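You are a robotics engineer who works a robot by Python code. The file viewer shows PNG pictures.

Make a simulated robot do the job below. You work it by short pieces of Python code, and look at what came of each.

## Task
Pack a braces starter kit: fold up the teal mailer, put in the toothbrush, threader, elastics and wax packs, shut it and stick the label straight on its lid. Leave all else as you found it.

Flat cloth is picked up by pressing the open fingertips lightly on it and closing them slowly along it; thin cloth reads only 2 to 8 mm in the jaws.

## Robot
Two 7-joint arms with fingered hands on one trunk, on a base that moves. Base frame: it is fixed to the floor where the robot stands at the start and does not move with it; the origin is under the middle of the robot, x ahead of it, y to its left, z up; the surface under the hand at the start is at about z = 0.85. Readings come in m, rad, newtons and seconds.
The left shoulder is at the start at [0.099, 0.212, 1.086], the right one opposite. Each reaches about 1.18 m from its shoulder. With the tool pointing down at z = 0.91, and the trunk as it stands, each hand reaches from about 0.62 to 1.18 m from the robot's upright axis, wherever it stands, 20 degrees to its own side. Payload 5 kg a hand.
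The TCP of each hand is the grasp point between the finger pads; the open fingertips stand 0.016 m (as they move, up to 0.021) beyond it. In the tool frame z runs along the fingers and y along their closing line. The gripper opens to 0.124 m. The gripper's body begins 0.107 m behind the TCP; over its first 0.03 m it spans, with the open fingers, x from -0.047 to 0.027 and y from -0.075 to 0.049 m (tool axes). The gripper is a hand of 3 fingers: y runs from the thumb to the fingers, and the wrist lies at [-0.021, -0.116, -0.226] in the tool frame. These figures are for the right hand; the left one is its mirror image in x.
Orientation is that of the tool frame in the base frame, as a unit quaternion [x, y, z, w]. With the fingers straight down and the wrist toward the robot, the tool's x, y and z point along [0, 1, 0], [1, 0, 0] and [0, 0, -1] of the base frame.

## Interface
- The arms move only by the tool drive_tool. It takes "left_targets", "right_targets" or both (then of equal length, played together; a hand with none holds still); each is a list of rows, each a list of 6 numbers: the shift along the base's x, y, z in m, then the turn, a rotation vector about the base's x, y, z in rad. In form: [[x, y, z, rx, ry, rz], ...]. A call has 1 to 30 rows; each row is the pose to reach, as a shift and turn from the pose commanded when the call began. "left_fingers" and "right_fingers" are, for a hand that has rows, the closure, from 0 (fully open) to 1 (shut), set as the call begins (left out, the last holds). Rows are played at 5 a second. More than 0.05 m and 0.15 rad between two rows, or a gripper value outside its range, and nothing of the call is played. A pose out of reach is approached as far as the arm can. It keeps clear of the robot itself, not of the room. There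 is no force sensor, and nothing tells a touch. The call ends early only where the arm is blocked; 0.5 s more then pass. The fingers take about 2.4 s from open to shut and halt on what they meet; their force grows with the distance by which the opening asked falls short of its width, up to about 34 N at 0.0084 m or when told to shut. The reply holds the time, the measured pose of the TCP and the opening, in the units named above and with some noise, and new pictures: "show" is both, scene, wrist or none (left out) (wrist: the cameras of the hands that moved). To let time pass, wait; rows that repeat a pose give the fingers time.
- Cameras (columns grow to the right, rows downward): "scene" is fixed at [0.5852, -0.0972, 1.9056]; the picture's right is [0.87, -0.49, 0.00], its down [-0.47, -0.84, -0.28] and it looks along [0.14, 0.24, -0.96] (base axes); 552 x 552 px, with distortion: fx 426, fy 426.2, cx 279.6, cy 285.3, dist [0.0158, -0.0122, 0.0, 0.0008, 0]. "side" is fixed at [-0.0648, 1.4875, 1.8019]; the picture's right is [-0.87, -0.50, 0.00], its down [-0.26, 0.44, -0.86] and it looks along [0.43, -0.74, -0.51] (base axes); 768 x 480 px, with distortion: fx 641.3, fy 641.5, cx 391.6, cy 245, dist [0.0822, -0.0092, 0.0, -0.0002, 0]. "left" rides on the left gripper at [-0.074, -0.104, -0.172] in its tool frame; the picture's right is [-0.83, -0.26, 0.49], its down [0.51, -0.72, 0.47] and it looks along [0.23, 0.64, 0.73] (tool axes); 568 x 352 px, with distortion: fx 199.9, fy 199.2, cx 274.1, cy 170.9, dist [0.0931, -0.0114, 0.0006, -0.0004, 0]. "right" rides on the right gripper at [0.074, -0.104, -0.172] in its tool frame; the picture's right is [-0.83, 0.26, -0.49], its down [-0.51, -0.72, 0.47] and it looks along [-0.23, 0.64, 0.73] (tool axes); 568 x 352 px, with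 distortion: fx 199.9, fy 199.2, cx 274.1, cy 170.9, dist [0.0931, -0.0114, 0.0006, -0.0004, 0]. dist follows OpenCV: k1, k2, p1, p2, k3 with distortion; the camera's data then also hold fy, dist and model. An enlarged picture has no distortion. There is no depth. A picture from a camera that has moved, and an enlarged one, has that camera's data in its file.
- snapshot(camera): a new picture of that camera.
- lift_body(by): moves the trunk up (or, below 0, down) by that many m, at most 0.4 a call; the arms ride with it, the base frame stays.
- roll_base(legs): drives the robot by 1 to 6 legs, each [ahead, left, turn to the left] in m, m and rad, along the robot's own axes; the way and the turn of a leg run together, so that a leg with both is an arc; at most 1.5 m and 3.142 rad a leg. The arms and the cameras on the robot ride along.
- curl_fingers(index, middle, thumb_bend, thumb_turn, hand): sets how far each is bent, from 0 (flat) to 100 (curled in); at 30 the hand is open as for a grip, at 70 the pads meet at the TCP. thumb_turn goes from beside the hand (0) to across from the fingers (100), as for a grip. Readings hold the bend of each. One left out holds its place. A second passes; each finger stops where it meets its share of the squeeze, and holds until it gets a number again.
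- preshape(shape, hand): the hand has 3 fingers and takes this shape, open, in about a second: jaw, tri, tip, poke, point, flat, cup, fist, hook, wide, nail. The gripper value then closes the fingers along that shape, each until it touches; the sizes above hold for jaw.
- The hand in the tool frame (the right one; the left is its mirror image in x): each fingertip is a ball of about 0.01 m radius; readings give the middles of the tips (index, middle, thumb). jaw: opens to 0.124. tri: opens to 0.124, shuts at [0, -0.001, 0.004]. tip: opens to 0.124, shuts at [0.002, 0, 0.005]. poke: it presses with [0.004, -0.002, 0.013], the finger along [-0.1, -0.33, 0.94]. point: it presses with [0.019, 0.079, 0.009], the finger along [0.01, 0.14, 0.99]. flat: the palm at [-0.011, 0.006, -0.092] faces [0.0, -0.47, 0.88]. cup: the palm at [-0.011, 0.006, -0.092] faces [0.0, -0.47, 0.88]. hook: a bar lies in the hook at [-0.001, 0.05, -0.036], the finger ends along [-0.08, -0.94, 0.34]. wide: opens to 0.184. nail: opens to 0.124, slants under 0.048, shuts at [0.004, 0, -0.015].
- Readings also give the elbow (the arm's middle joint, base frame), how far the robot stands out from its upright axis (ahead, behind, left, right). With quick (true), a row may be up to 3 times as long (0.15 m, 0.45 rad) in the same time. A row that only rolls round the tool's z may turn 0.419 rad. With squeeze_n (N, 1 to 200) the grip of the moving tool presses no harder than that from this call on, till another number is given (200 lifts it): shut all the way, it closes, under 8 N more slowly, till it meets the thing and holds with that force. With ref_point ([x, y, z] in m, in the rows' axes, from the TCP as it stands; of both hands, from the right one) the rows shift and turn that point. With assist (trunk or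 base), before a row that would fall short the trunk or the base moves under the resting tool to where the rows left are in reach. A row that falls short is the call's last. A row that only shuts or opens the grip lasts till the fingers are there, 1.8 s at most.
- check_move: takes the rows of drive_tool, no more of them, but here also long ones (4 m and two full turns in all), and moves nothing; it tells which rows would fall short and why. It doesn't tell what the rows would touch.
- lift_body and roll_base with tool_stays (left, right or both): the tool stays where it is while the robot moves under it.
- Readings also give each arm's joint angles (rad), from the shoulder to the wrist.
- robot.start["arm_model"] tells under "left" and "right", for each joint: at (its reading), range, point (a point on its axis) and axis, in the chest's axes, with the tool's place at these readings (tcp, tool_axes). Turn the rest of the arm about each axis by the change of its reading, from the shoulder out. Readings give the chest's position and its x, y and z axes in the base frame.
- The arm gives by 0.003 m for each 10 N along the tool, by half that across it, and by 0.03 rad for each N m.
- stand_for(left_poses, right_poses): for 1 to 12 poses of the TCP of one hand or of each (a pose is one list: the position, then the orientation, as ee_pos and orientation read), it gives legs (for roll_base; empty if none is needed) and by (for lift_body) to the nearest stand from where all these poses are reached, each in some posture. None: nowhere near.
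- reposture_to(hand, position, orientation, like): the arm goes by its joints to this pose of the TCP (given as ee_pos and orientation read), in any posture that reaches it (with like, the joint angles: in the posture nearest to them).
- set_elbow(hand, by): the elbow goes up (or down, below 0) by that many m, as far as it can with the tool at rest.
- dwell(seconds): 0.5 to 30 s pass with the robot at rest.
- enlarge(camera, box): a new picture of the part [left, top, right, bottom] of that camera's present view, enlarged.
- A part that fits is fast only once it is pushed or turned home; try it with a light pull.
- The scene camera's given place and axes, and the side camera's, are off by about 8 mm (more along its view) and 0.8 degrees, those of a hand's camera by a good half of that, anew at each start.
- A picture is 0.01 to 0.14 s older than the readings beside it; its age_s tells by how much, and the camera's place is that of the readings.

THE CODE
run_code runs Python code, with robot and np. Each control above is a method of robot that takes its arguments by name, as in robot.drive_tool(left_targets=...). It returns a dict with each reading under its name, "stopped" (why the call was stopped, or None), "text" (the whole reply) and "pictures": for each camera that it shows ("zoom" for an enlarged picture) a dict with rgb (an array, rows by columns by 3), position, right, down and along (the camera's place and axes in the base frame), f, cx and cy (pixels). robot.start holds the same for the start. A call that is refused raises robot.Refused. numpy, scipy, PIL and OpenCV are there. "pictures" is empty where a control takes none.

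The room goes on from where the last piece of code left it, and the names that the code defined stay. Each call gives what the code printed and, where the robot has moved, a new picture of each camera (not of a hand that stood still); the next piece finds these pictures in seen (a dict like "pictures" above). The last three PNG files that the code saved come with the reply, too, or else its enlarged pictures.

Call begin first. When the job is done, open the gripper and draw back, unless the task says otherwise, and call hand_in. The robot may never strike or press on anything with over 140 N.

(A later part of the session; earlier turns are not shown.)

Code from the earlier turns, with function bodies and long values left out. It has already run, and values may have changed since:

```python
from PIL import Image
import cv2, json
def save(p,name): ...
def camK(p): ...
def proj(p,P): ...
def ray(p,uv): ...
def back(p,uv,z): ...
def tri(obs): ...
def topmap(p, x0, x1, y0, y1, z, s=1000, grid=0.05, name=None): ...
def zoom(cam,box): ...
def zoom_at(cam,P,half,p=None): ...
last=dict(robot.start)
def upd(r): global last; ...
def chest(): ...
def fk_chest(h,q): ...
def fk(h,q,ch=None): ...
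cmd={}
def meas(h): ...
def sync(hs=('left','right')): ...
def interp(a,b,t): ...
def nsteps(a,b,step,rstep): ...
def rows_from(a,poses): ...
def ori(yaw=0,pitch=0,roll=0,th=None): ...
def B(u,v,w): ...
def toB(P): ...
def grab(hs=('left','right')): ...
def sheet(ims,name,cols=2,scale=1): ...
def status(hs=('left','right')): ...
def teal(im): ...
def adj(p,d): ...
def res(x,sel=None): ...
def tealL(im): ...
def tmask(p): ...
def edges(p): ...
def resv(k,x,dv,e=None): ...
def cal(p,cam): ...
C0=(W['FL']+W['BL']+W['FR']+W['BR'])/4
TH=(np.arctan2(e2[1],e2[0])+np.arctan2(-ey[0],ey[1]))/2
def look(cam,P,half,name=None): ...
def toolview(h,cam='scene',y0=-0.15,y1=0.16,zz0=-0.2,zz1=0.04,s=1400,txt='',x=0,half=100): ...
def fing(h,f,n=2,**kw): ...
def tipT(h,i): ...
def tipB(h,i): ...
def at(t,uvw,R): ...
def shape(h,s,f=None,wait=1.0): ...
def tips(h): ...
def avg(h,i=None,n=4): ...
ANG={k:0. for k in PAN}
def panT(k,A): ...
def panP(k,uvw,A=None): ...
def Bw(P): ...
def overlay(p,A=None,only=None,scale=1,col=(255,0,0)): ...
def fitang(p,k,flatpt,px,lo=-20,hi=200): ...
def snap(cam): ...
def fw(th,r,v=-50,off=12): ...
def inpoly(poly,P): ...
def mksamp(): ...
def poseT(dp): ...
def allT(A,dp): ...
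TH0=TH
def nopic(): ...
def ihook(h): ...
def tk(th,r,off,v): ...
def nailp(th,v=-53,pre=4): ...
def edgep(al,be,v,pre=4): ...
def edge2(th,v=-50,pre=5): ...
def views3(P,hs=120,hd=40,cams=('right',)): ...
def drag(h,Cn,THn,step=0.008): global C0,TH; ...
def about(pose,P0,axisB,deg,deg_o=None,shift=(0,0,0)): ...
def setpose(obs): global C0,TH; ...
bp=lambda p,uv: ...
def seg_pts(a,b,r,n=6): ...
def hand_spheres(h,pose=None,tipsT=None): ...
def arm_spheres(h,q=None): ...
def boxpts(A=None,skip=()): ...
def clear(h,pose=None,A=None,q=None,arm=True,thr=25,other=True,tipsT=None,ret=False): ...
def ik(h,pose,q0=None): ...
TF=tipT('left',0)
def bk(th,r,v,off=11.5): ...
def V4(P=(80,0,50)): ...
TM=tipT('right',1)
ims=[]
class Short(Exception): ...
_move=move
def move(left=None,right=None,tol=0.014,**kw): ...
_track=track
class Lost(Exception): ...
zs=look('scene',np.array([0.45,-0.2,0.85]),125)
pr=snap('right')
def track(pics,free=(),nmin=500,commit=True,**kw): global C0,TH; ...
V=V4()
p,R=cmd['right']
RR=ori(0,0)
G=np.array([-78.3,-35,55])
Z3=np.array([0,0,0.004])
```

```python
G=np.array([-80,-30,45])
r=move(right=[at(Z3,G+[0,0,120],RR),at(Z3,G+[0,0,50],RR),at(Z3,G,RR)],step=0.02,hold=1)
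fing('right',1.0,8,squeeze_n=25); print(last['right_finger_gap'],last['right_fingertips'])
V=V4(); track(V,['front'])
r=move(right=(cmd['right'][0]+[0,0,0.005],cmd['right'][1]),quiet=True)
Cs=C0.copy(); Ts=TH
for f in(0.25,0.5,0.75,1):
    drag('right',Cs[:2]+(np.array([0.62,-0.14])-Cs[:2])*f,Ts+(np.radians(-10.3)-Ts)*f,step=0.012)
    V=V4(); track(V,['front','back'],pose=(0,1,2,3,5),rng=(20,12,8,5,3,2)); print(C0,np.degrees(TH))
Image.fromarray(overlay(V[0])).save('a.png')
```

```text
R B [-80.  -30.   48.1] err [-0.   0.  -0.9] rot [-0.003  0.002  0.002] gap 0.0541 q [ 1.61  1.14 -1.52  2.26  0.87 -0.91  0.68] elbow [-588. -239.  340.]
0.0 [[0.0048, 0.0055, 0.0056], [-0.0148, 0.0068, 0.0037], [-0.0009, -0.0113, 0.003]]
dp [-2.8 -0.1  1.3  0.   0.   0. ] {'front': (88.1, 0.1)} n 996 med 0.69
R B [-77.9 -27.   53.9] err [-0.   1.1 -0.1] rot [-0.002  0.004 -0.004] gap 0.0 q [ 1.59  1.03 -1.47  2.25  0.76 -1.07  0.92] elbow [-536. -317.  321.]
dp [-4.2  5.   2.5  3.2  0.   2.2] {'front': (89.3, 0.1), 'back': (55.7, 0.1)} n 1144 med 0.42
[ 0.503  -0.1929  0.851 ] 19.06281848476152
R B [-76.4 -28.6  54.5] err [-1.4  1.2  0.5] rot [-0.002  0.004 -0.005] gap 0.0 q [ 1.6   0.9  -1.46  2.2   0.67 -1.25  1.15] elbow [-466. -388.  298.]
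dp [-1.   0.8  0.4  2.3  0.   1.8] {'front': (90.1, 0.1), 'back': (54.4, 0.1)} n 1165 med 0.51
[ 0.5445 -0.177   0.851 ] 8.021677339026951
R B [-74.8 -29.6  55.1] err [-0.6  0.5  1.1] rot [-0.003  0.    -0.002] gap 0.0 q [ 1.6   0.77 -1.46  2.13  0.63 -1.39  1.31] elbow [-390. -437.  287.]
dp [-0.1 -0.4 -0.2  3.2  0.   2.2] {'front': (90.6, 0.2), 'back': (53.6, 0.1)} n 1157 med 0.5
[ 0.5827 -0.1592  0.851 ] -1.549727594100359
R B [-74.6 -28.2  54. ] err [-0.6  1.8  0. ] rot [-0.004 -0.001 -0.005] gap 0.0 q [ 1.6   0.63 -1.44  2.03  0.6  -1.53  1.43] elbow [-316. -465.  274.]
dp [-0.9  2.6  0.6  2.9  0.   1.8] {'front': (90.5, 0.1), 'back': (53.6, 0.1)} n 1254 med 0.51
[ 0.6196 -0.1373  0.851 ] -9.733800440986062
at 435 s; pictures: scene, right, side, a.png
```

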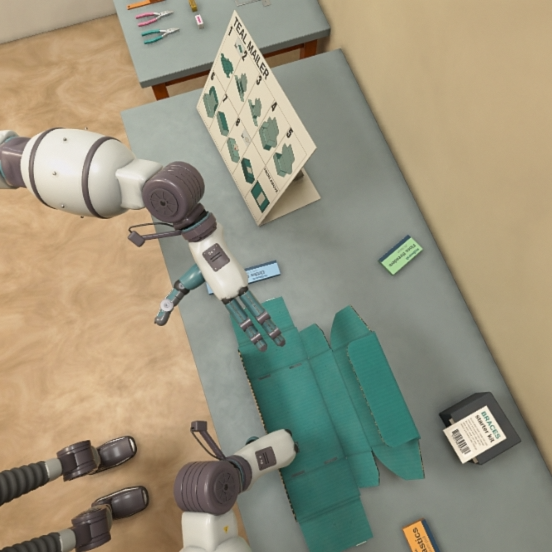

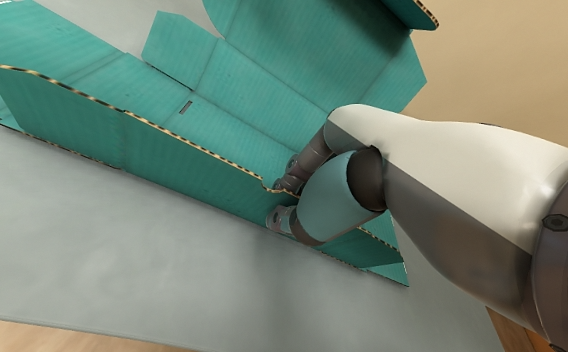

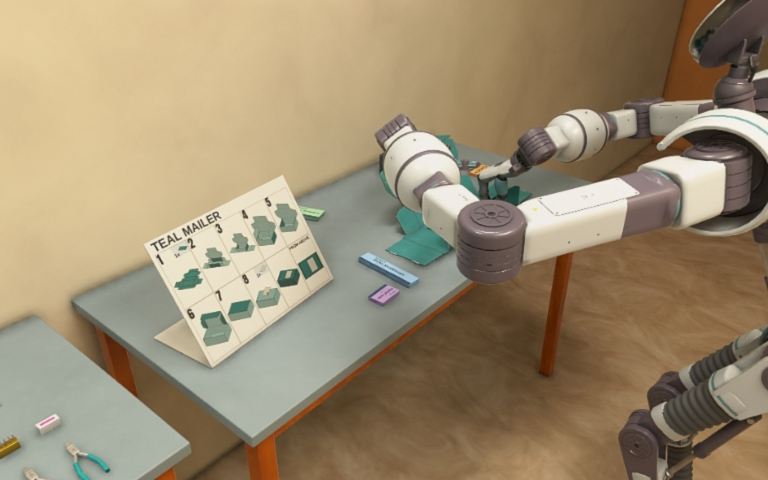

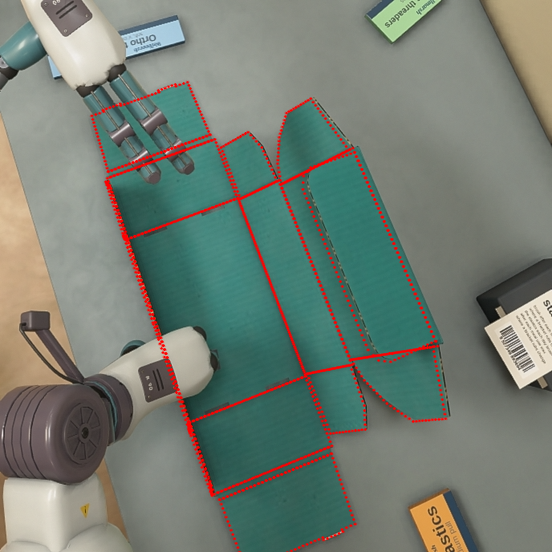

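```python
r=move(right=(cmd['right'][0]+[0,0,-0.005],cmd['right'][1]),quiet=True)
fing('right',0.55,5,squeeze_n=200)
p,R=cmd['right']; r=move(right=[(p+[0,0,0.07],R),(B(-130,-20,170),ori(15,0))],step=0.025)
upd(robot.preshape(shape='jaw',hand='right')); upd(robot.curl_fingers(index=0,middle=0,thumb_bend=45,thumb_turn=0,hand='right')); upd(robot.dwell(seconds=2))
r=upd(robot.roll_base(legs=[[0.06,-0.02,0]],tool_stays='both')); print(r['stopped'],last['robot x, y, heading']); status(); sync()
V=V4(); track(V,['front','back','lid','tuck']); TM=tipT('right',1); TF=tipT('left',0); print(last['right_fingertips'],last['left_fingertips'])
ps=at(TM,(-91,85,14),ori(25,0)); q,e,er=ik('right',ps); print(np.round(q,2),e,end=' '); clear('right',ps,dict(ANG,back=130,lid=9),q=q,thr=25)
q=None
for P,yw,pt,b in[((190,190,120),-90,20,57),(bk(44,76,150),-98,24,57),(bk(48,76,92),-102,24,57),(bk(70,74,92),-102,24,68),(bk(100,73,92),-102,22,98),(bk(130,73,92),-100,20,128)]:
    ps=at(TF,P,ori(yw,pt)); q,e,er=ik('left',ps,q); print(np.round(P),np.round(q,2),round(e,1),end=' '); clear('left',ps,dict(ANG,back=b),q=q,thr=40,other=False)
nopic()
```

```text
R B [-130.1  -17.2  170.4] err [-0.1  2.8  0.4] rot [-0.007 -0.002 -0.004] gap 0.0563 q [ 1.74  0.71 -1.35  2.21  0.84 -1.48  1.18] elbow [-323. -496.  334.]
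None [-0.0682, -0.0363, -0.186]
L B [-44.1 254.3 228.3] err [-1.   0.6 -0.7] rot [ 0.     0.    -0.007] gap 0.1695 q [ 1.74  1.29 -1.29  1.9   2.14 -0.93 -0.83] elbow [-463.  645.  394.]
R B [-129.1  -18.4  171.9] err [0.9 1.6 1.9] rot [-0.006 -0.    -0.006] gap 0.1691 q [ 1.72  0.68 -1.36  2.33  0.82 -1.58  1.29] elbow [-255. -505.  324.]
dp [0.4 0.4 0.  0.  0.  0. ] {'front': (89.6, 0.1), 'back': (55.2, 0.2), 'lid': (6.3, 0.3), 'tuck': (103.6, 0.3)} n 1293 med 0.58
[[0.0159, 0.1178, -0.0298], [-0.0152, 0.1313, -0.0231], [0.1266, -0.022, -0.0777]] [[-0.0163, 0.1209, -0.0322], [0.0155, 0.1311, -0.0242], [-0.1277, -0.0116, -0.0984]]
[ 1.47  0.59 -1.63  2.32  0.4  -1.44  1.31] 0.0016993508210529406 right clear: middle-front:2 middle-table:3 middle-base:7 index-table:10 middle-efL:22
[190 190 120] [ 1.73  0.4  -1.21  0.17  2.24 -1.65 -1.86] 1.0 left clear: drum-card:-23 wrist-card:-1 fore-card:2 index-dustL:27 cam-card:39
[141. 150.  46.] [ 1.62  0.34 -1.2   0.16  2.26 -1.68 -2.  ] 3.3 left clear: index-ebL:17 index-dustL:29 drum-card:31 middle-table:32 fore-card:33 index-back:34 index-table:35 index-lid:39 thumb-table:39 thumb-inL:40
[138.  92.  50.] [ 1.64  0.27 -1.21  0.16  2.25 -1.68 -2.  ] 3.1 left clear: index-back:12 index-dustL:14 index-ebL:14 index-lid:14 palm-dustL:31 middle-table:36 middle-lid:38 index-table:39 middle-back:39
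[114.  92.  67.] [ 1.57  0.46 -1.2   0.56  2.27 -1.57 -1.83] 0.0 left clear: index-back:-2 index-lid:1 index-dustL:2 index-ebL:2 middle-back:26 middle-lid:26 palm-dustL:27 middle-dustL:31 middle-ebL:33 palm-ebL:36
[77. 92. 75.] [ 1.53  0.61 -1.2   0.89  2.27 -1.46 -1.7 ] 0.0 left clear: index-back:-2 index-lid:2 index-dustL:5 index-ebL:5 middle-back:26 middle-lid:30 middle-dustL:36 middle-ebL:36 palm-ebL:38
[40. 92. 65.] [ 1.47  0.73 -1.21  1.12  2.25 -1.33 -1.61] 0.0 left clear: index-back:-2 index-lid:2 index-ebL:6 index-dustL:8 middle-back:19 middle-ebL:31 middle-lid:32 palm-ebL:37 middle-dustL:38
at 447 s; pictures: scene, right, side, n.png
```

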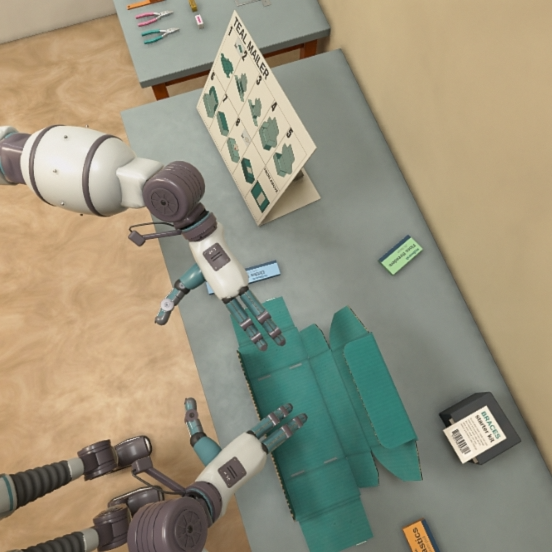

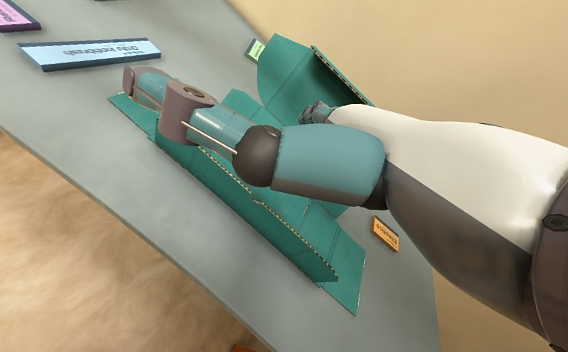

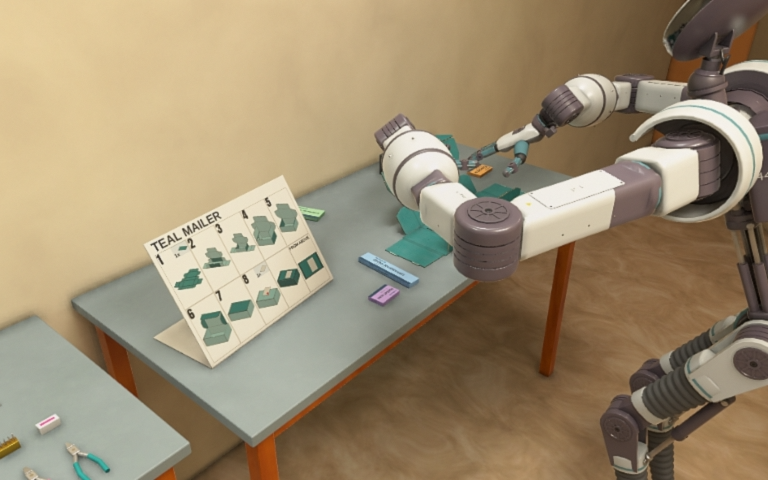

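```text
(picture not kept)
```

```python
TFr=tipT('right',0); TMl=tipT('left',1)
def plan(h,poses,A=None,thr=30,other=False,q=None):
    for i,ps in enumerate(poses):
        q,e,er=ik(h,ps,q); print(i,np.round(q,2),round(e,1),end=' '); clear(h,ps,A[i] if isinstance(A,list) else A,q=q,thr=thr,other=other)
PR=[((-20,-150,200),45,5),((90,-230,150),70,15),((150,-215,60),80,22),(bk(44,76,-150),95,24),(bk(48,76,-92),102,24)]
WR=[at(TFr,P,ori(y,p_)) for P,y,p_ in PR]; plan('right',WR)
WL=[at(TMl,P,ori(y,0)) for P,y in[((-100,80,200),-40),((-125,-60,130),-25),((-115,-85,50),-25),((-100,-85,16),-25),((-89.5,-85,15),-25)]]; plan('left',WL)
nopic()
```

```text
0 [ 1.61  1.27 -1.26  2.2   1.35 -0.86  0.15] 0.0 right clear: 
1 [ 1.36  1.   -0.94  1.46  2.01 -1.08 -1.07] 0.0 right clear: 
2 [ 1.39  0.67 -0.91  0.88  2.1  -1.31 -1.54] 0.0 right clear: 
3 [ 1.53  0.4  -0.96  0.44  2.07 -1.58 -1.82] 0.0 right clear: index-ebR:14 thumb-table:19 thumb-inR:20 index-dustR:27
4 [ 1.63  0.21 -1.    0.16  2.03 -1.68 -1.96] 2.1 right clear: index-back:10 index-dustR:11 index-ebR:11 index-lid:11 thumb-inR:22 thumb-table:23 palm-dustR:24
0 [ 1.69  1.29 -1.31  2.49  1.2  -1.06  0.57] 5.8 left clear: 
1 [ 1.62  0.7  -1.48  2.49  0.73 -1.56  1.3 ] 15.2 left clear: 
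2 [ 1.49  0.68 -1.6   2.45  0.43 -1.49  1.33] 0.0 left clear: middle-front:26
3 [ 1.46  0.68 -1.63  2.38  0.38 -1.42  1.32] 0.0 left clear: middle-table:5 middle-front:11 index-table:13 middle-base:15 middle-efR:28
4 [ 1.47  0.68 -1.62  2.36  0.39 -1.4   1.31] 0.0 left clear: middle-front:1 middle-table:4 middle-base:7 index-table:12 index-front:23 middle-efR:23 index-efR:24 middle-sideR:27 index-base:29
at 447 s; pictures: n.png
```

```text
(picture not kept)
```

```python
PR=[((-20,-150,200),45,5),((90,-230,150),70,15),((150,-215,60),80,22),(bk(44,76,-150),90,24),(bk(46,76,-92),95,25)]
WR=[at(TFr,P,ori(y,p_)) for P,y,p_ in PR]; plan('right',WR[3:])
WL=[at(TMl,P,ori(y,0)) for P,y in[((-70,80,200),-50),((-115,-40,140),-45),((-115,-75,60),-40),((-100,-85,16),-36),((-89,-85,15),-36)]]; plan('left',WL)
r=move(right=WR[:3],step=0.025); clear('right',thr=40)
r=move(right=WR[3:],step=0.012,hold=1); clear('right',thr=30)
r=move(left=WL[:3],step=0.025); r=move(left=WL[3:],step=0.01,hold=1); tips('left'); clear('left',thr=20)
V=V4(); track(V,['front','back','lid','tuck'])
nopic()
```

```text
0 [ 1.35  0.41 -0.52  0.68  1.72 -1.57 -1.64] 0.0 right clear: index-ebR:13 thumb-inR:18 thumb-table:19 index-dustR:27
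1 [ 1.41  0.32 -0.55  0.59  1.7  -1.6  -1.69] 0.0 right clear: index-back:12 index-dustR:12 index-ebR:12 index-lid:12 thumb-inR:17 thumb-table:19 palm-dustR:25 palm-ebR:30
0 [ 1.69  1.29 -1.3   2.37  1.35 -0.98  0.25] 0.0 left clear: 
1 [ 1.56  0.99 -1.36  2.49  0.89 -1.17  0.76] 1.8 left clear: 
2 [ 1.41  0.85 -1.44  2.44  0.59 -1.24  0.92] 0.0 left clear: middle-front:25
3 [ 1.34  0.79 -1.47  2.37  0.46 -1.26  0.99] 0.0 left clear: middle-table:5 middle-front:11 index-table:13 middle-base:15 middle-efR:28
4 [ 1.35  0.78 -1.46  2.35  0.48 -1.24  0.98] 0.0 left clear: middle-front:0 middle-table:4 middle-base:6 index-table:12 middle-efR:23 index-front:27 middle-sideR:27 index-efR:29
R B [ 148.3 -313.3  -10.9] err [-0.3  1.1  0.9] rot [ 0.002 -0.003 -0.001] gap 0.168 q [ 1.47  0.71 -1.14  0.88  2.29 -1.24 -1.59] elbow [-297. -517.  248.]
right clear: index-ebR:32
R B [ 163.7 -183.5  -28.3] err [0.3 0.9 0.3] rot [-0.004  0.004  0.001] gap 0.168 q [ 1.53  0.42 -1.15  0.58  2.25 -1.45 -1.76] elbow [-227. -396.  242.]
right clear: index-back:12 index-dustR:12 index-ebR:12 index-lid:12 palm-dustR:24 palm-ebR:30
L B [-226.    -2.3   37.9] err [-0.6  0.3  2.1] rot [ 0.001 -0.002  0.002] gap 0.1695 q [ 1.53  0.86 -1.57  2.45  0.58 -1.2   1.  ] elbow [-319.  529.  272.]
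L B [-205.2  -21.2   -8.1] err [-1.  -0.7  1.1] rot [-0.006 -0.002  0.002] gap 0.1695 q [ 1.46  0.79 -1.58  2.35  0.48 -1.2   1.06] elbow [-315.  509.  240.]
left tips [[-116.9, -105.1, 24.8], [-89.9, -85.3, 16.8], [-289.7, -117.3, 90.5]] bend [0.0, 0.0, 39.0, 7.0]
left clear: middle-front:1 middle-table:6 middle-base:8 index-table:14
dp [ 1.3 -1.   0.4  0.   0.   0. ] {'front': (89.3, 0.2), 'back': (54.2, 0.1), 'lid': (7.9, 0.2), 'tuck': (103.2, 0.2)} n 1194 med 0.55
at 461 s; pictures: scene, right, left, side, n.png
```

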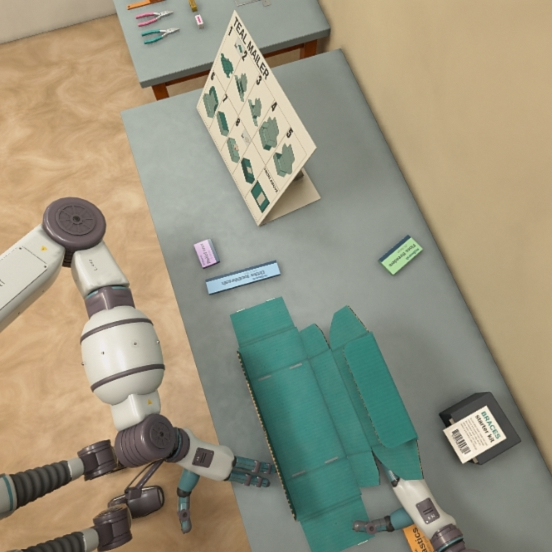

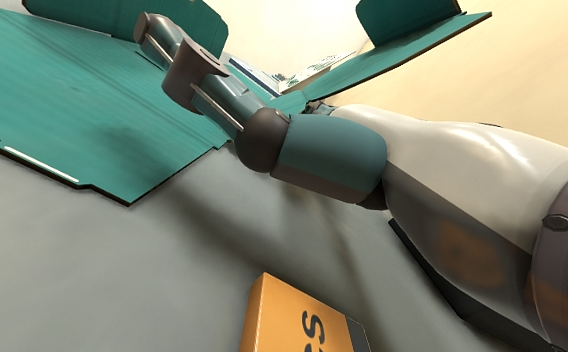

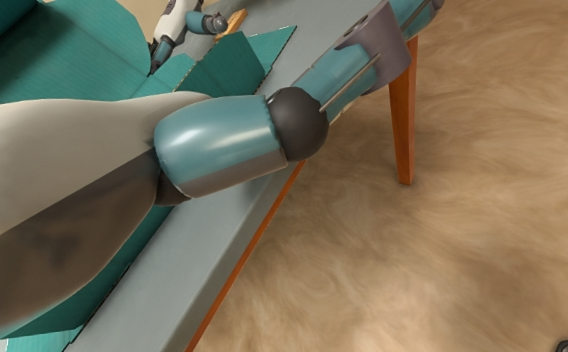

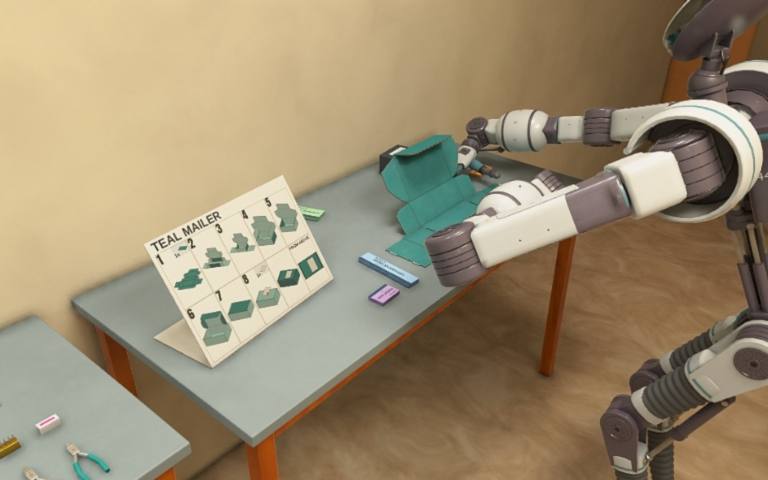

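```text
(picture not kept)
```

```python
for seg in[((58,75,97),(70,74,100),(82,72,102)),((94,70,102),(104,69,102)),((114,68,102),(123,67,102))]:
    r=move(right=[at(TFr,bk(t,rr,-90),ori(y,24)) for t,rr,y in seg],step=0.008,rstep=0.05,hold=1,quiet=True); print(seg[-1],np.round(tipB('right',0),1),np.round(tipB('left',1),1))
    V=V4(); A,dp=track(V,['back','lid','tuck','front'],pose=(0,1,2,3,5),A0=dict(ANG,back=seg[-1][0]-8),rng=(20,12,8,5,3,2))
    if abs(dp[5])>8 or abs(dp[2])>4: break
sheet([overlay(V[0]),overlay(V[3])],'a.png')
```

```text
(82, 72, 102) [100.2 -92.7  62.1] [-94.9 -80.6  10.8]
dp [-0.5 -0.1 -0.6  3.2  0.  -1.6] {'back': (75.5, 0.2), 'lid': (6.8, 0.3), 'tuck': (103.9, 0.3), 'front': (89.8, 0.2)} n 884 med 0.72
(104, 69, 102) [ 71.5 -86.4  84.6] [-91.6 -86.8  17.6]
dp [-3.3  1.6 -3.8  4.5  0.  -4. ] {'back': (87.3, 0.3), 'lid': (20.4, 0.5), 'tuck': (114.9, 0.9), 'front': (97.8, 0.5)} n 266 med 0.86
Traceback (most recent call last):
  File "code57", line 3, in <module>
    V=V4(); A,dp=track(V,['back','lid','tuck','front'],pose=(0,1,2,3,5),A0=dict(ANG,back=seg[-1][0]-8),rng=(20,12,8,5,3,2))
                 ~~~~~^^^^^^^^^^^^^^^^^^^^^^^^^^^^^^^^^^^^^^^^^^^^^^^^^^^^^^^^^^^^^^^^^^^^^^^^^^^^^^^^^^^^^^^^^^^^^^^^^^^^^
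  File "code52", line 10, in track
    if n<nmin or med>0.8: raise Lost(s)
                          ^^^^^^^^^^^^^
Lost: dp [-3.3  1.6 -3.8  4.5  0.  -4. ] {'back': (87.3, 0.3), 'lid': (20.4, 0.5), 'tuck': (114.9, 0.9), 'front': (97.8, 0.5)} n 266 med 0.86
at 468 s; pictures: scene, right, side, 684_zoom.png, 687_zoom.png, 691_zoom.png
```

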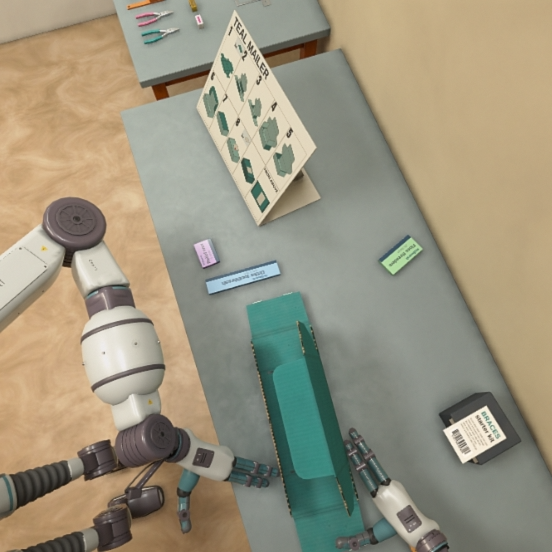

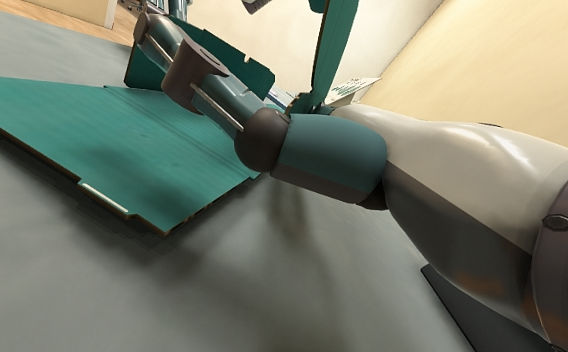

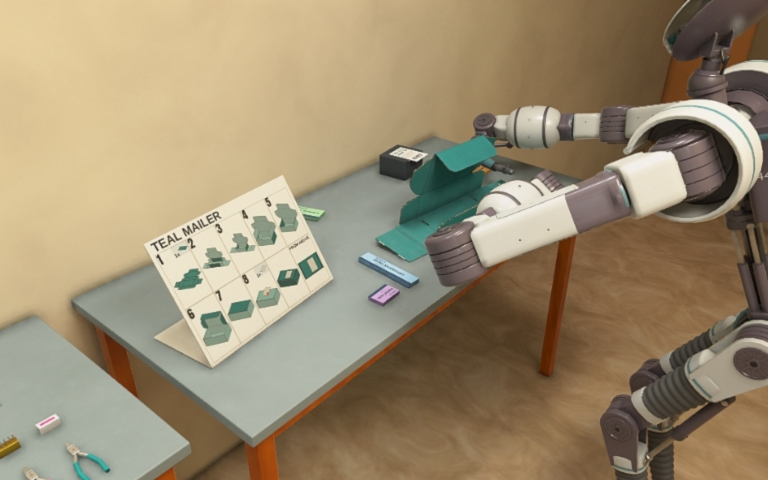

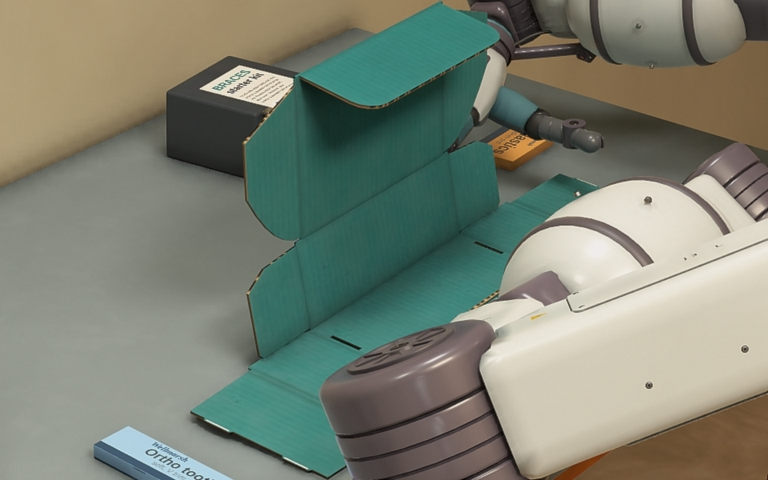

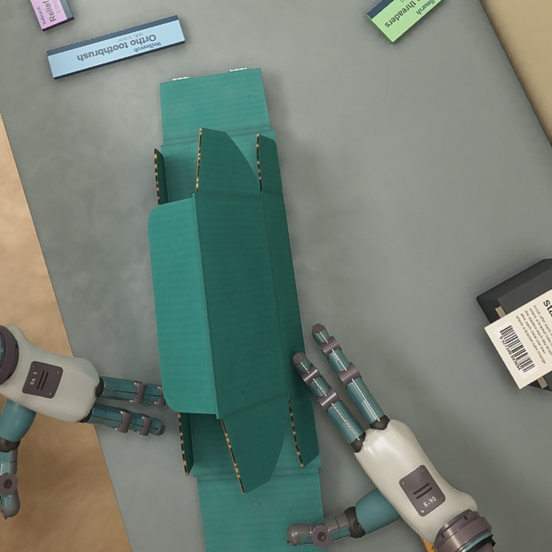

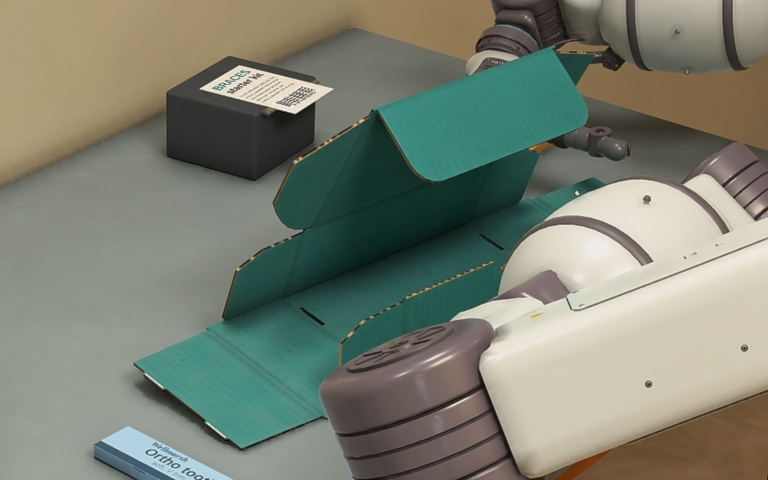

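```python
r=move(right=[at(TFr,bk(t,rr,-90),ori(y,24)) for t,rr,y in[(90,70,102),(75,72,100),(62,76,97),(52,80,95)]],step=0.008,hold=2,quiet=True)
def reacq(V,free,A0=None,dus=(0,),dvs=(0,),dths=(-16,-8,0,8,16),pivot=(0,0)):
    import io,contextlib
    best=None
    for th in dths:
      for du in dus:
        for dv in dvs:
            c,s=np.cos(np.radians(th)),np.sin(np.radians(th)); d=np.array(pivot)-np.array([[c,-s],[s,c]])@pivot+[du,dv]
            buf=io.StringIO()
            try:
                with contextlib.redirect_stdout(buf): A,dp=_track(V,free,commit=False,A0=A0,dp0=[d[0],d[1],th,0,0,0],rng=(20,12,6,3,2))
            except Exception as e: continue
            n=int(buf.getvalue().split(' n ')[1].split()[0])
            if best is None or n>best[0]: best=(n,A,dp)
    return track(V,free,A0=best[1],dp0=best[2])
V=V4(); reacq(V,['back','lid','tuck','front'],dict(ANG,back=60,lid=8,tuck=103,front=89),pivot=(-78,-85)); print(C0,np.degrees(TH)); tips('right'); tips('left')
Image.fromarray(overlay(V[0])).save('a.png')
```

```text
dp [12.7 -2.5 -4.   0.   0.   0. ] {'back': (69.9, 0.2), 'lid': (7.2, 0.3), 'tuck': (103.7, 0.2), 'front': (89.4, 0.2)} n 1117 med 0.51
[ 0.6329 -0.1429  0.851 ] -13.993525986305068
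right tips [[128.6, -77.1, 56.7], [156.9, -58.5, 55.1], [41.4, -239.4, 63.8]] bend [0.0, 0.0, 39.0, 8.0]
left tips [[-123.3, -109.1, 22.4], [-97.4, -89.8, 16.4], [-293.4, -136.1, 90.2]] bend [0.0, 0.0, 39.0, 7.0]
at 473 s; pictures: scene, right, side, a.png
```

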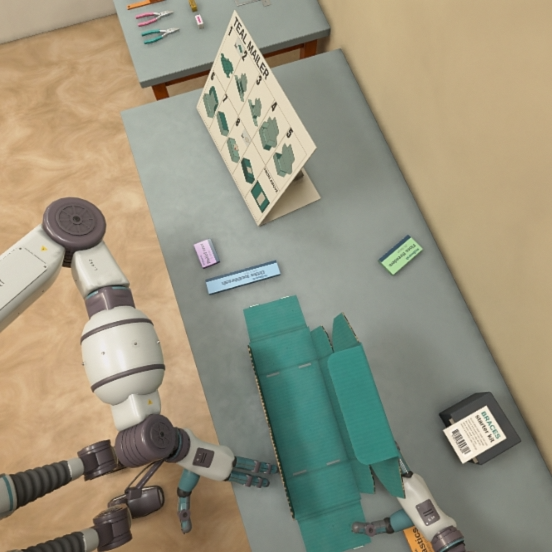

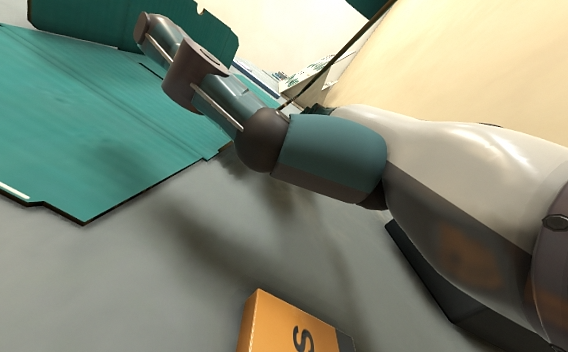

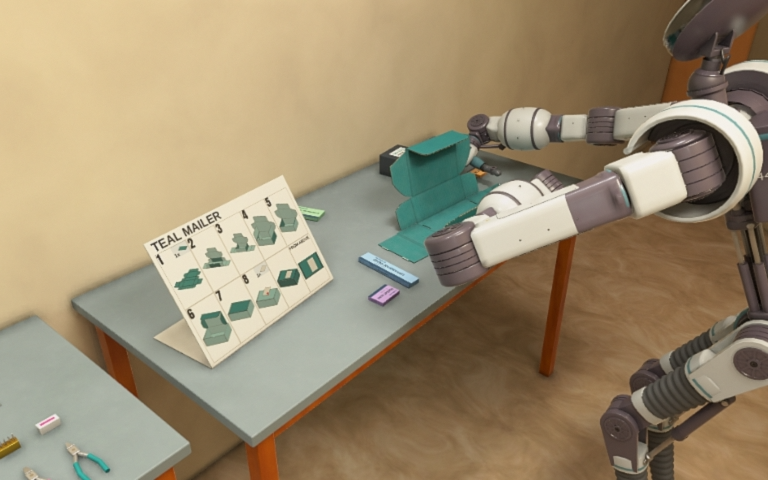

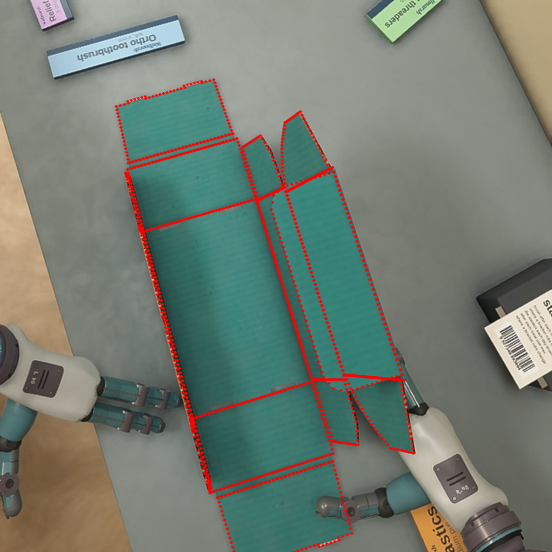

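```python
p,R=cmd['left']; r=move(left=[(B(-240,20,40)-B(0,0,0)+B(0,0,0),R)],step=0.015) if False else None
r=move(left=at(TMl,(-125,-80,50),ori(-40,0)),step=0.015)
upd(robot.preshape(shape='jaw',hand='left')) if False else None
tm=np.array([0.0166,0.0712,0.0048]); TJ=[[-0.0089,0.0712,0.0039],tm,[0,-0.0716,0.0023]]
for rl in(45,55):
    ps=at(tm,(-89.5,-110,20),ori(-85,0,rl)); q,e,er=ik('left',ps); print(np.round(q,2),e,[np.round(toB(ps[0]+ps[1].apply(t))) for t in TJ],end=' '); clear('left',ps,dict(ANG,back=128),q=q,thr=25,tipsT=TJ)
mid=at(TMl,(-130,-110,110),ori(-70,0,35))
print(robot.check_move(left_targets=rows_from(cmd['left'],[mid,at(tm,(-130,-110,70),ori(-85,0,50)),at(tm,(-89.5,-110,20),ori(-85,0,50))]))['text'])
plan('left',[mid])
nopic()
```

```text
L B [-235.8   -9.3   27.3] err [-0.4 -1.7  1.5] rot [ 0.001 -0.004  0.002] gap 0.1688 q [ 1.53  0.89 -1.59  2.42  0.61 -1.1   0.91] elbow [-386.  518.  282.]
[ 1.69  0.78 -1.85  2.24  0.14 -0.77  0.24] 0.001459674637506359 [array([-108., -112.,    3.]), array([ -90., -110.,   20.]), array([-115.,   31.,   10.])] left clear: index-table:-8 thumb-table:-4 middle-front:0 middle-efR:2 middle-table:9 middle-base:11 middle-sideR:13 index-base:19 index-efR:19 index-front:19 index-sideR:20 thumb-front:23 thumb-base:24
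[ 1.6   0.78 -1.85  2.25 -0.14 -0.84  0.28] 0.0017301207991531854 [array([-105., -111.,   -0.]), array([ -90., -110.,   20.]), array([-113.,   31.,    8.])] left clear: index-table:-11 thumb-table:-6 middle-front:0 middle-efR:2 middle-table:9 middle-base:11 middle-sideR:13 index-base:16 index-efR:16 index-front:16 index-sideR:17 thumb-front:21 thumb-base:22
every row is in reach
left fingertips at the last pose, as now bent (base frame): [[0.465, -0.268, 0.869], [0.487, -0.283, 0.889], [0.363, -0.12, 0.827]]
0 [ 1.72  0.89 -1.73  2.47  0.39 -1.06  0.36] 0.0 left clear:
at 474 s; pictures: scene, left, side, n.png
```

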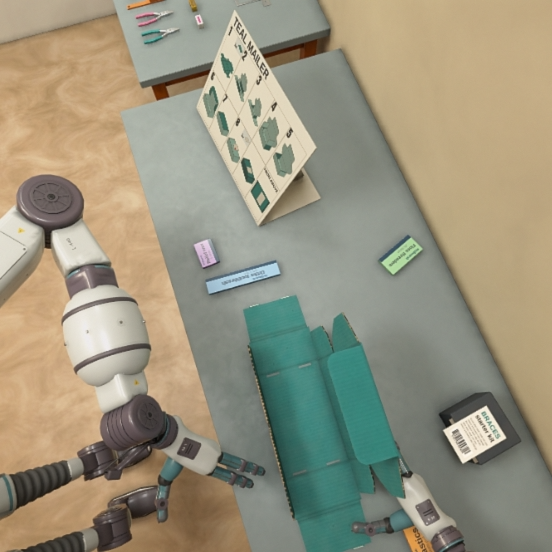

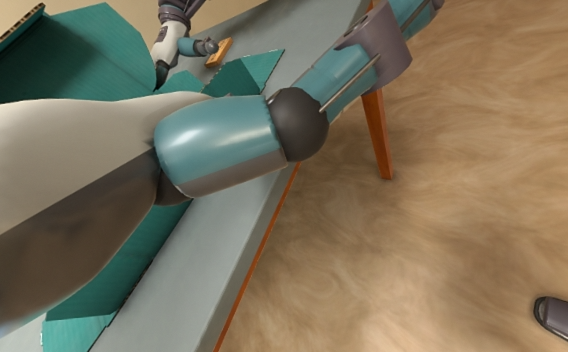

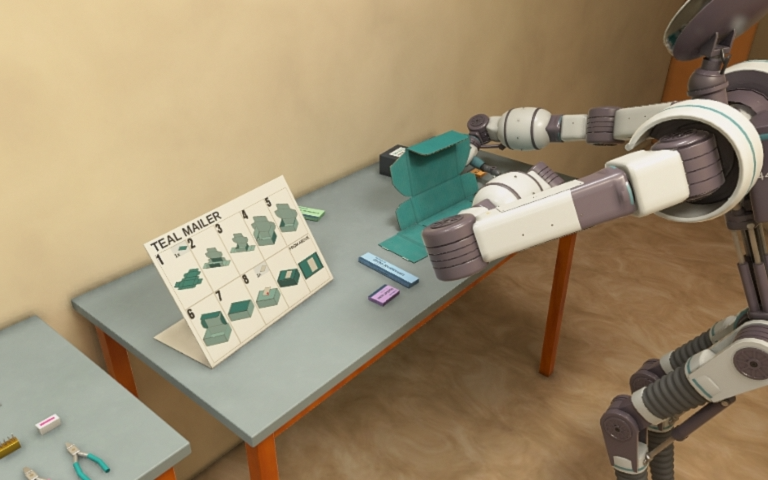

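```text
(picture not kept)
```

```python
r=move(left=[mid,at(tm,(-135,-110,80),ori(-90,0,50))],step=0.02)
shape('left','tip',0.0,wait=1.5); print(last['left_fingertips'],last['left_bend'])
ti=tipT('left',0); tt_=tipT('left',2)
RL=ori(-90,0,50); ps=at(ti,(-89.5,-110,14),RL); print(toB(ps[0]+RL.apply(tt_)))
assert abs(toB(ps[0]+RL.apply(tt_))[0]+89.5)<4 and toB(ps[0]+RL.apply(tt_))[2]>11
r=move(left=[at(ti,(-105,-110,16),RL),ps],step=0.012,hold=1); tips('left')
V=V4(); track(V,['back','lid','front'])
r=move(right=[at(TFr,bk(58,76,-72),ori(100,24))],step=0.01,quiet=True); clear('right',thr=20)
for seg in[((72,75,102),(85,73,102),(97,71,102)),((107,70,102),(116,69,102))]:
    r=move(right=[at(TFr,bk(t,rr,-72),ori(y,24)) for t,rr,y in seg],step=0.008,rstep=0.05,hold=1,quiet=True); print(seg[-1],np.round(tipB('right',0),1),np.round(tipB('left',0),1))
    V=V4(); A,dp=track(V,['back','lid','tuck','front'],pose=(0,1,2,3,5),A0=dict(ANG,back=seg[-1][0]-8),rng=(20,12,8,5,3,2),commit=False)
    if abs(dp[5])>12 or abs(dp[2])>5: break
sheet([V[0],V[3]],'a.png')
```

```text
L B [-149.5  -39.    72.1] err [-0.2 -0.2  1.7] rot [-0.001 -0.001 -0.002] gap 0.1688 q [ 1.7   0.86 -1.81  2.4   0.13 -0.8   0.14] elbow [-356.  512.  320.]
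[[0.0004, 0.071, 0.0034], [0.0126, -0.004, -0.0564], [-0.0004, -0.0726, 0.0028]] [31.0, 93.0, 34.0, 97.0]
[-90.4739  33.6     13.7728]
L B [-92.7 -38.8  16.8] err [-0.3  0.2  0.9] rot [0.001 0.001 0.001] gap 0.1113 q [ 1.65  0.81 -1.81  2.21  0.09 -0.67  0.14] elbow [-346.  495.  295.]
left tips [[-89.7, -109.8, 14.9], [-127.7, -34.8, 62.8], [-90.9, 33.8, 14.7]] bend [31.0, 93.0, 34.0, 97.0]
dp [ 0.1 -0.2  0.   0.   0.   0. ] {'back': (70.1, 0.1), 'lid': (7.0, 0.2), 'front': (90.3, 0.3)} n 948 med 0.55
right clear: index-back:16 index-lid:19
(97, 71, 102) [ 81.7 -70.9  70.8] [ -90.7 -110.2   12.9]
dp [-1.   1.2 -0.1  6.8  0.  -6.4] {'back': (87.7, 0.2), 'lid': (7.7, 0.2), 'tuck': (103.6, 0.4), 'front': (93.2, 0.2)} n 751 med 0.41
(116, 69, 102) [ 60.5 -72.2  63.5] [ -93.1 -108.1   14.6]
dp [ 0.8  8.6 -3.4  8.3  0.  -6.2] {'back': (109.3, 0.2), 'lid': (8.1, 0.3), 'tuck': (101.7, 0.3), 'front': (87.4, 0.6)} n 671 med 0.53
at 493 s; pictures: scene, right, left, side, a.png
```

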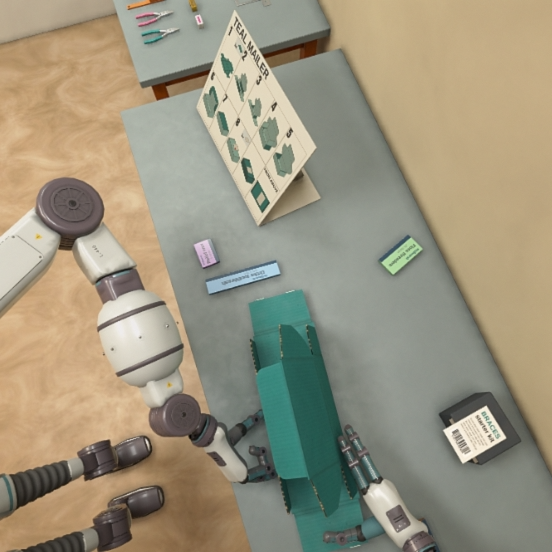

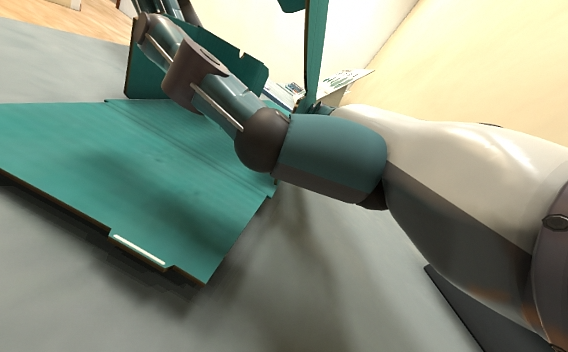

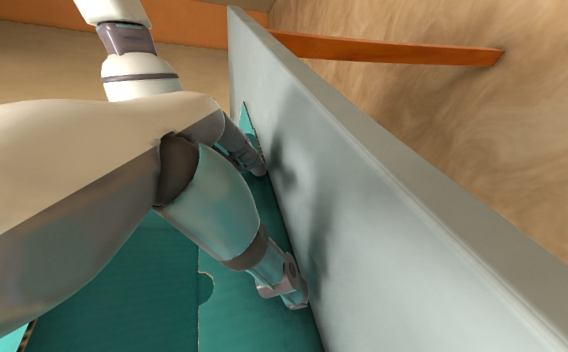

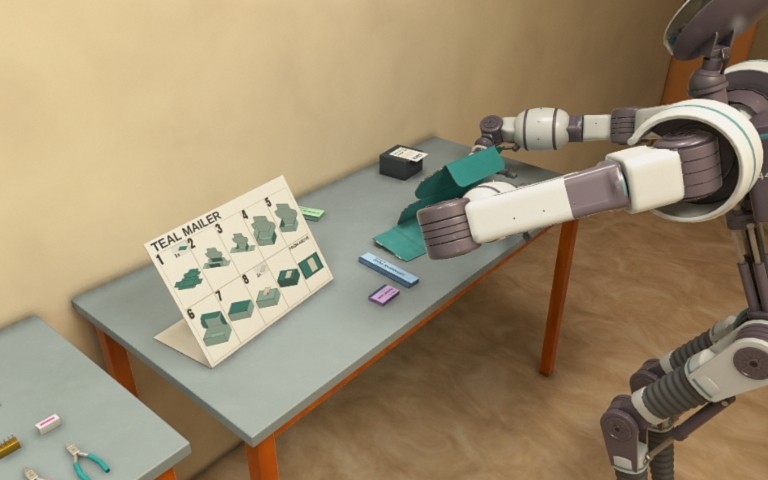

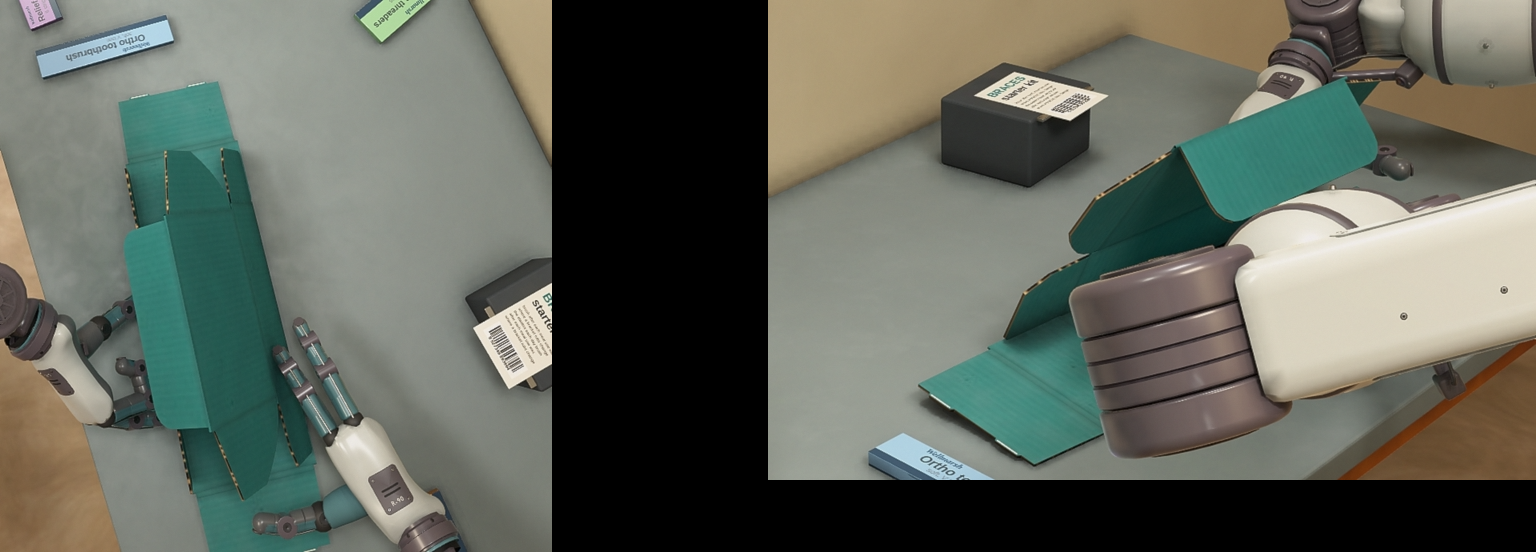

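```python
def tracktilt(V,free,A0,dp0): return track(V,free,pose=(0,1,2,3,5),A0=A0,dp0=dp0,rng=(15,10,6,4,2),commit=False)
for seg in[((123,68,-66),(129,67,-62)),((134,66,-62),),((139,66,-62),),((143,66,-62),)]:
    r=move(right=[at(TFr,bk(t,rr,v),ori(100,23)) for t,rr,v in seg],step=0.006,rstep=0.05,hold=1,quiet=True); print(seg[-1],np.round(tipB('right',0),1),np.round(tipB('left',0),1))
    V=V4(); A,dp=tracktilt(V,['back','lid','tuck','front'],dict(A,back=A['back']+8),dp)
    if abs(dp[5])>12 or abs(dp[2])>8 or A['back']>127: break
V1=V; upd(robot.dwell(seconds=1))
r=move(right=[at(TFr,bk(t,rr,-64),ori(100,24)) for t,rr in[(125,68),(110,70),(95,72),(80,74),(68,78)]],step=0.008,hold=2,quiet=True)
V=V4(); reacq(V,['back','lid','tuck','front'],dict(ANG,back=86),dths=(-6,0),pivot=(-78,-85)); print(C0,np.degrees(TH))
sheet([V1[0],overlay(V[0])],'a.png')
```

```text
(129, 67, -62) [ 53.2 -62.9  56.4] [ -90.6 -100.1   12.5]
dp [-3.   9.7 -0.1 10.1  0.  -7.1] {'back': (119.0, 0.3), 'lid': (5.0, 0.4), 'tuck': (104.5, 0.4), 'front': (94.8, 0.3)} n 570 med 0.68
(134, 66, -62) [ 40.8 -61.   63.2] [-89.2 -97.8  11.2]
dp [-2.8 13.   0.1  1.1  0.  -0.6] {'back': (123.5, 0.2), 'lid': (15.4, 0.4), 'tuck': (104.5, 0.2), 'front': (93.6, 0.3)} n 650 med 0.49
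(139, 66, -62) [ 34.  -63.4  53.1] [ -91.  -102.1   11.9]
dp [-1.7 10.9 -0.6 -0.4  0.   0.3] {'back': (129.7, 0.2), 'lid': (9.4, 0.4), 'tuck': (102.7, 0.2), 'front': (91.4, 0.3)} n 694 med 0.36
dp [-0.7 11.4  0.   0.   0.   0. ] {'back': (107.9, 0.2), 'lid': (-18.4, 0.3), 'tuck': (114.4, 0.3), 'front': (87.7, 0.3)} n 627 med 0.69
[ 0.635  -0.1319  0.851 ] -13.946148823481353
at 512 s; pictures: scene, right, side, a.png
```

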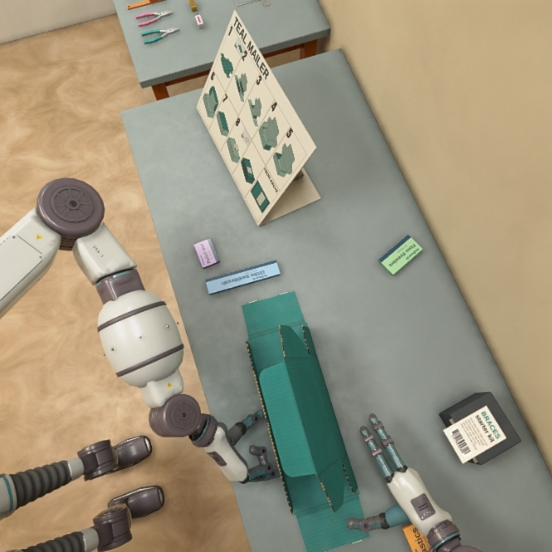

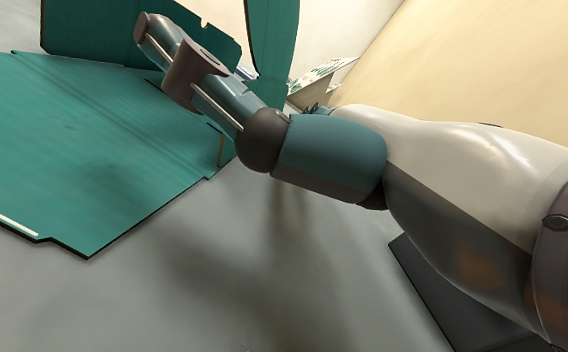

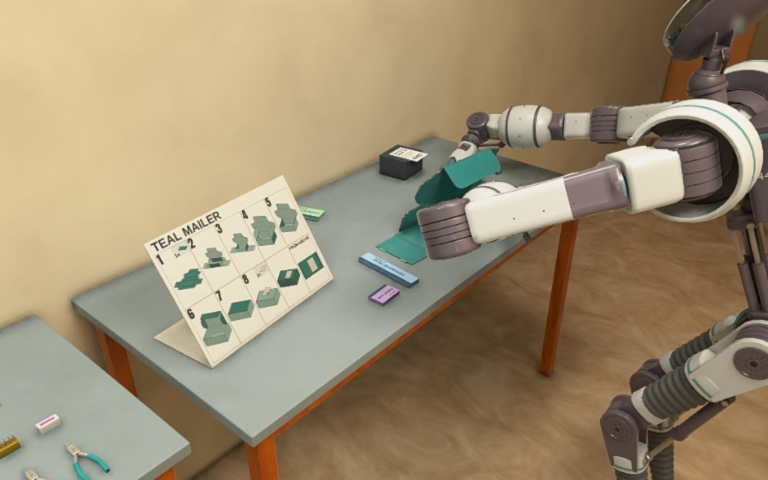

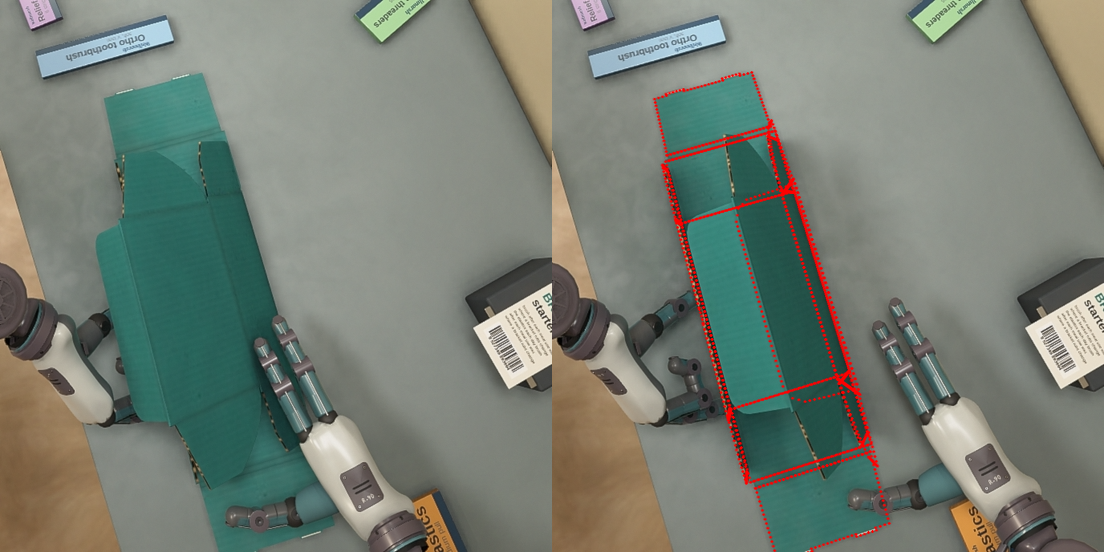

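```python
for b in(98,104,110): A,dp=track(V,['back','lid','tuck','front'],A0=dict(ANG,back=b,lid=8,tuck=103,front=89),commit=False)
ANG.update(A)
sheet([overlay(V[0]),overlay(V[3])],'a.png')
```

```text
dp [-0.1  0.6 -0.1  0.   0.   0. ] {'back': (98.9, 0.3), 'lid': (-0.6, 0.5), 'tuck': (105.9, 0.4), 'front': (89.7, 0.3)} n 521 med 0.52
dp [-0.   0.4 -0.   0.   0.   0. ] {'back': (108.2, 0.1), 'lid': (8.9, 0.2), 'tuck': (101.2, 0.2), 'front': (89.8, 0.3)} n 928 med 0.62
dp [-0.   0.4 -0.   0.   0.   0. ] {'back': (108.2, 0.1), 'lid': (8.8, 0.2), 'tuck': (101.2, 0.2), 'front': (89.7, 0.3)} n 928 med 0.63
at 512 s; pictures: a.png
```

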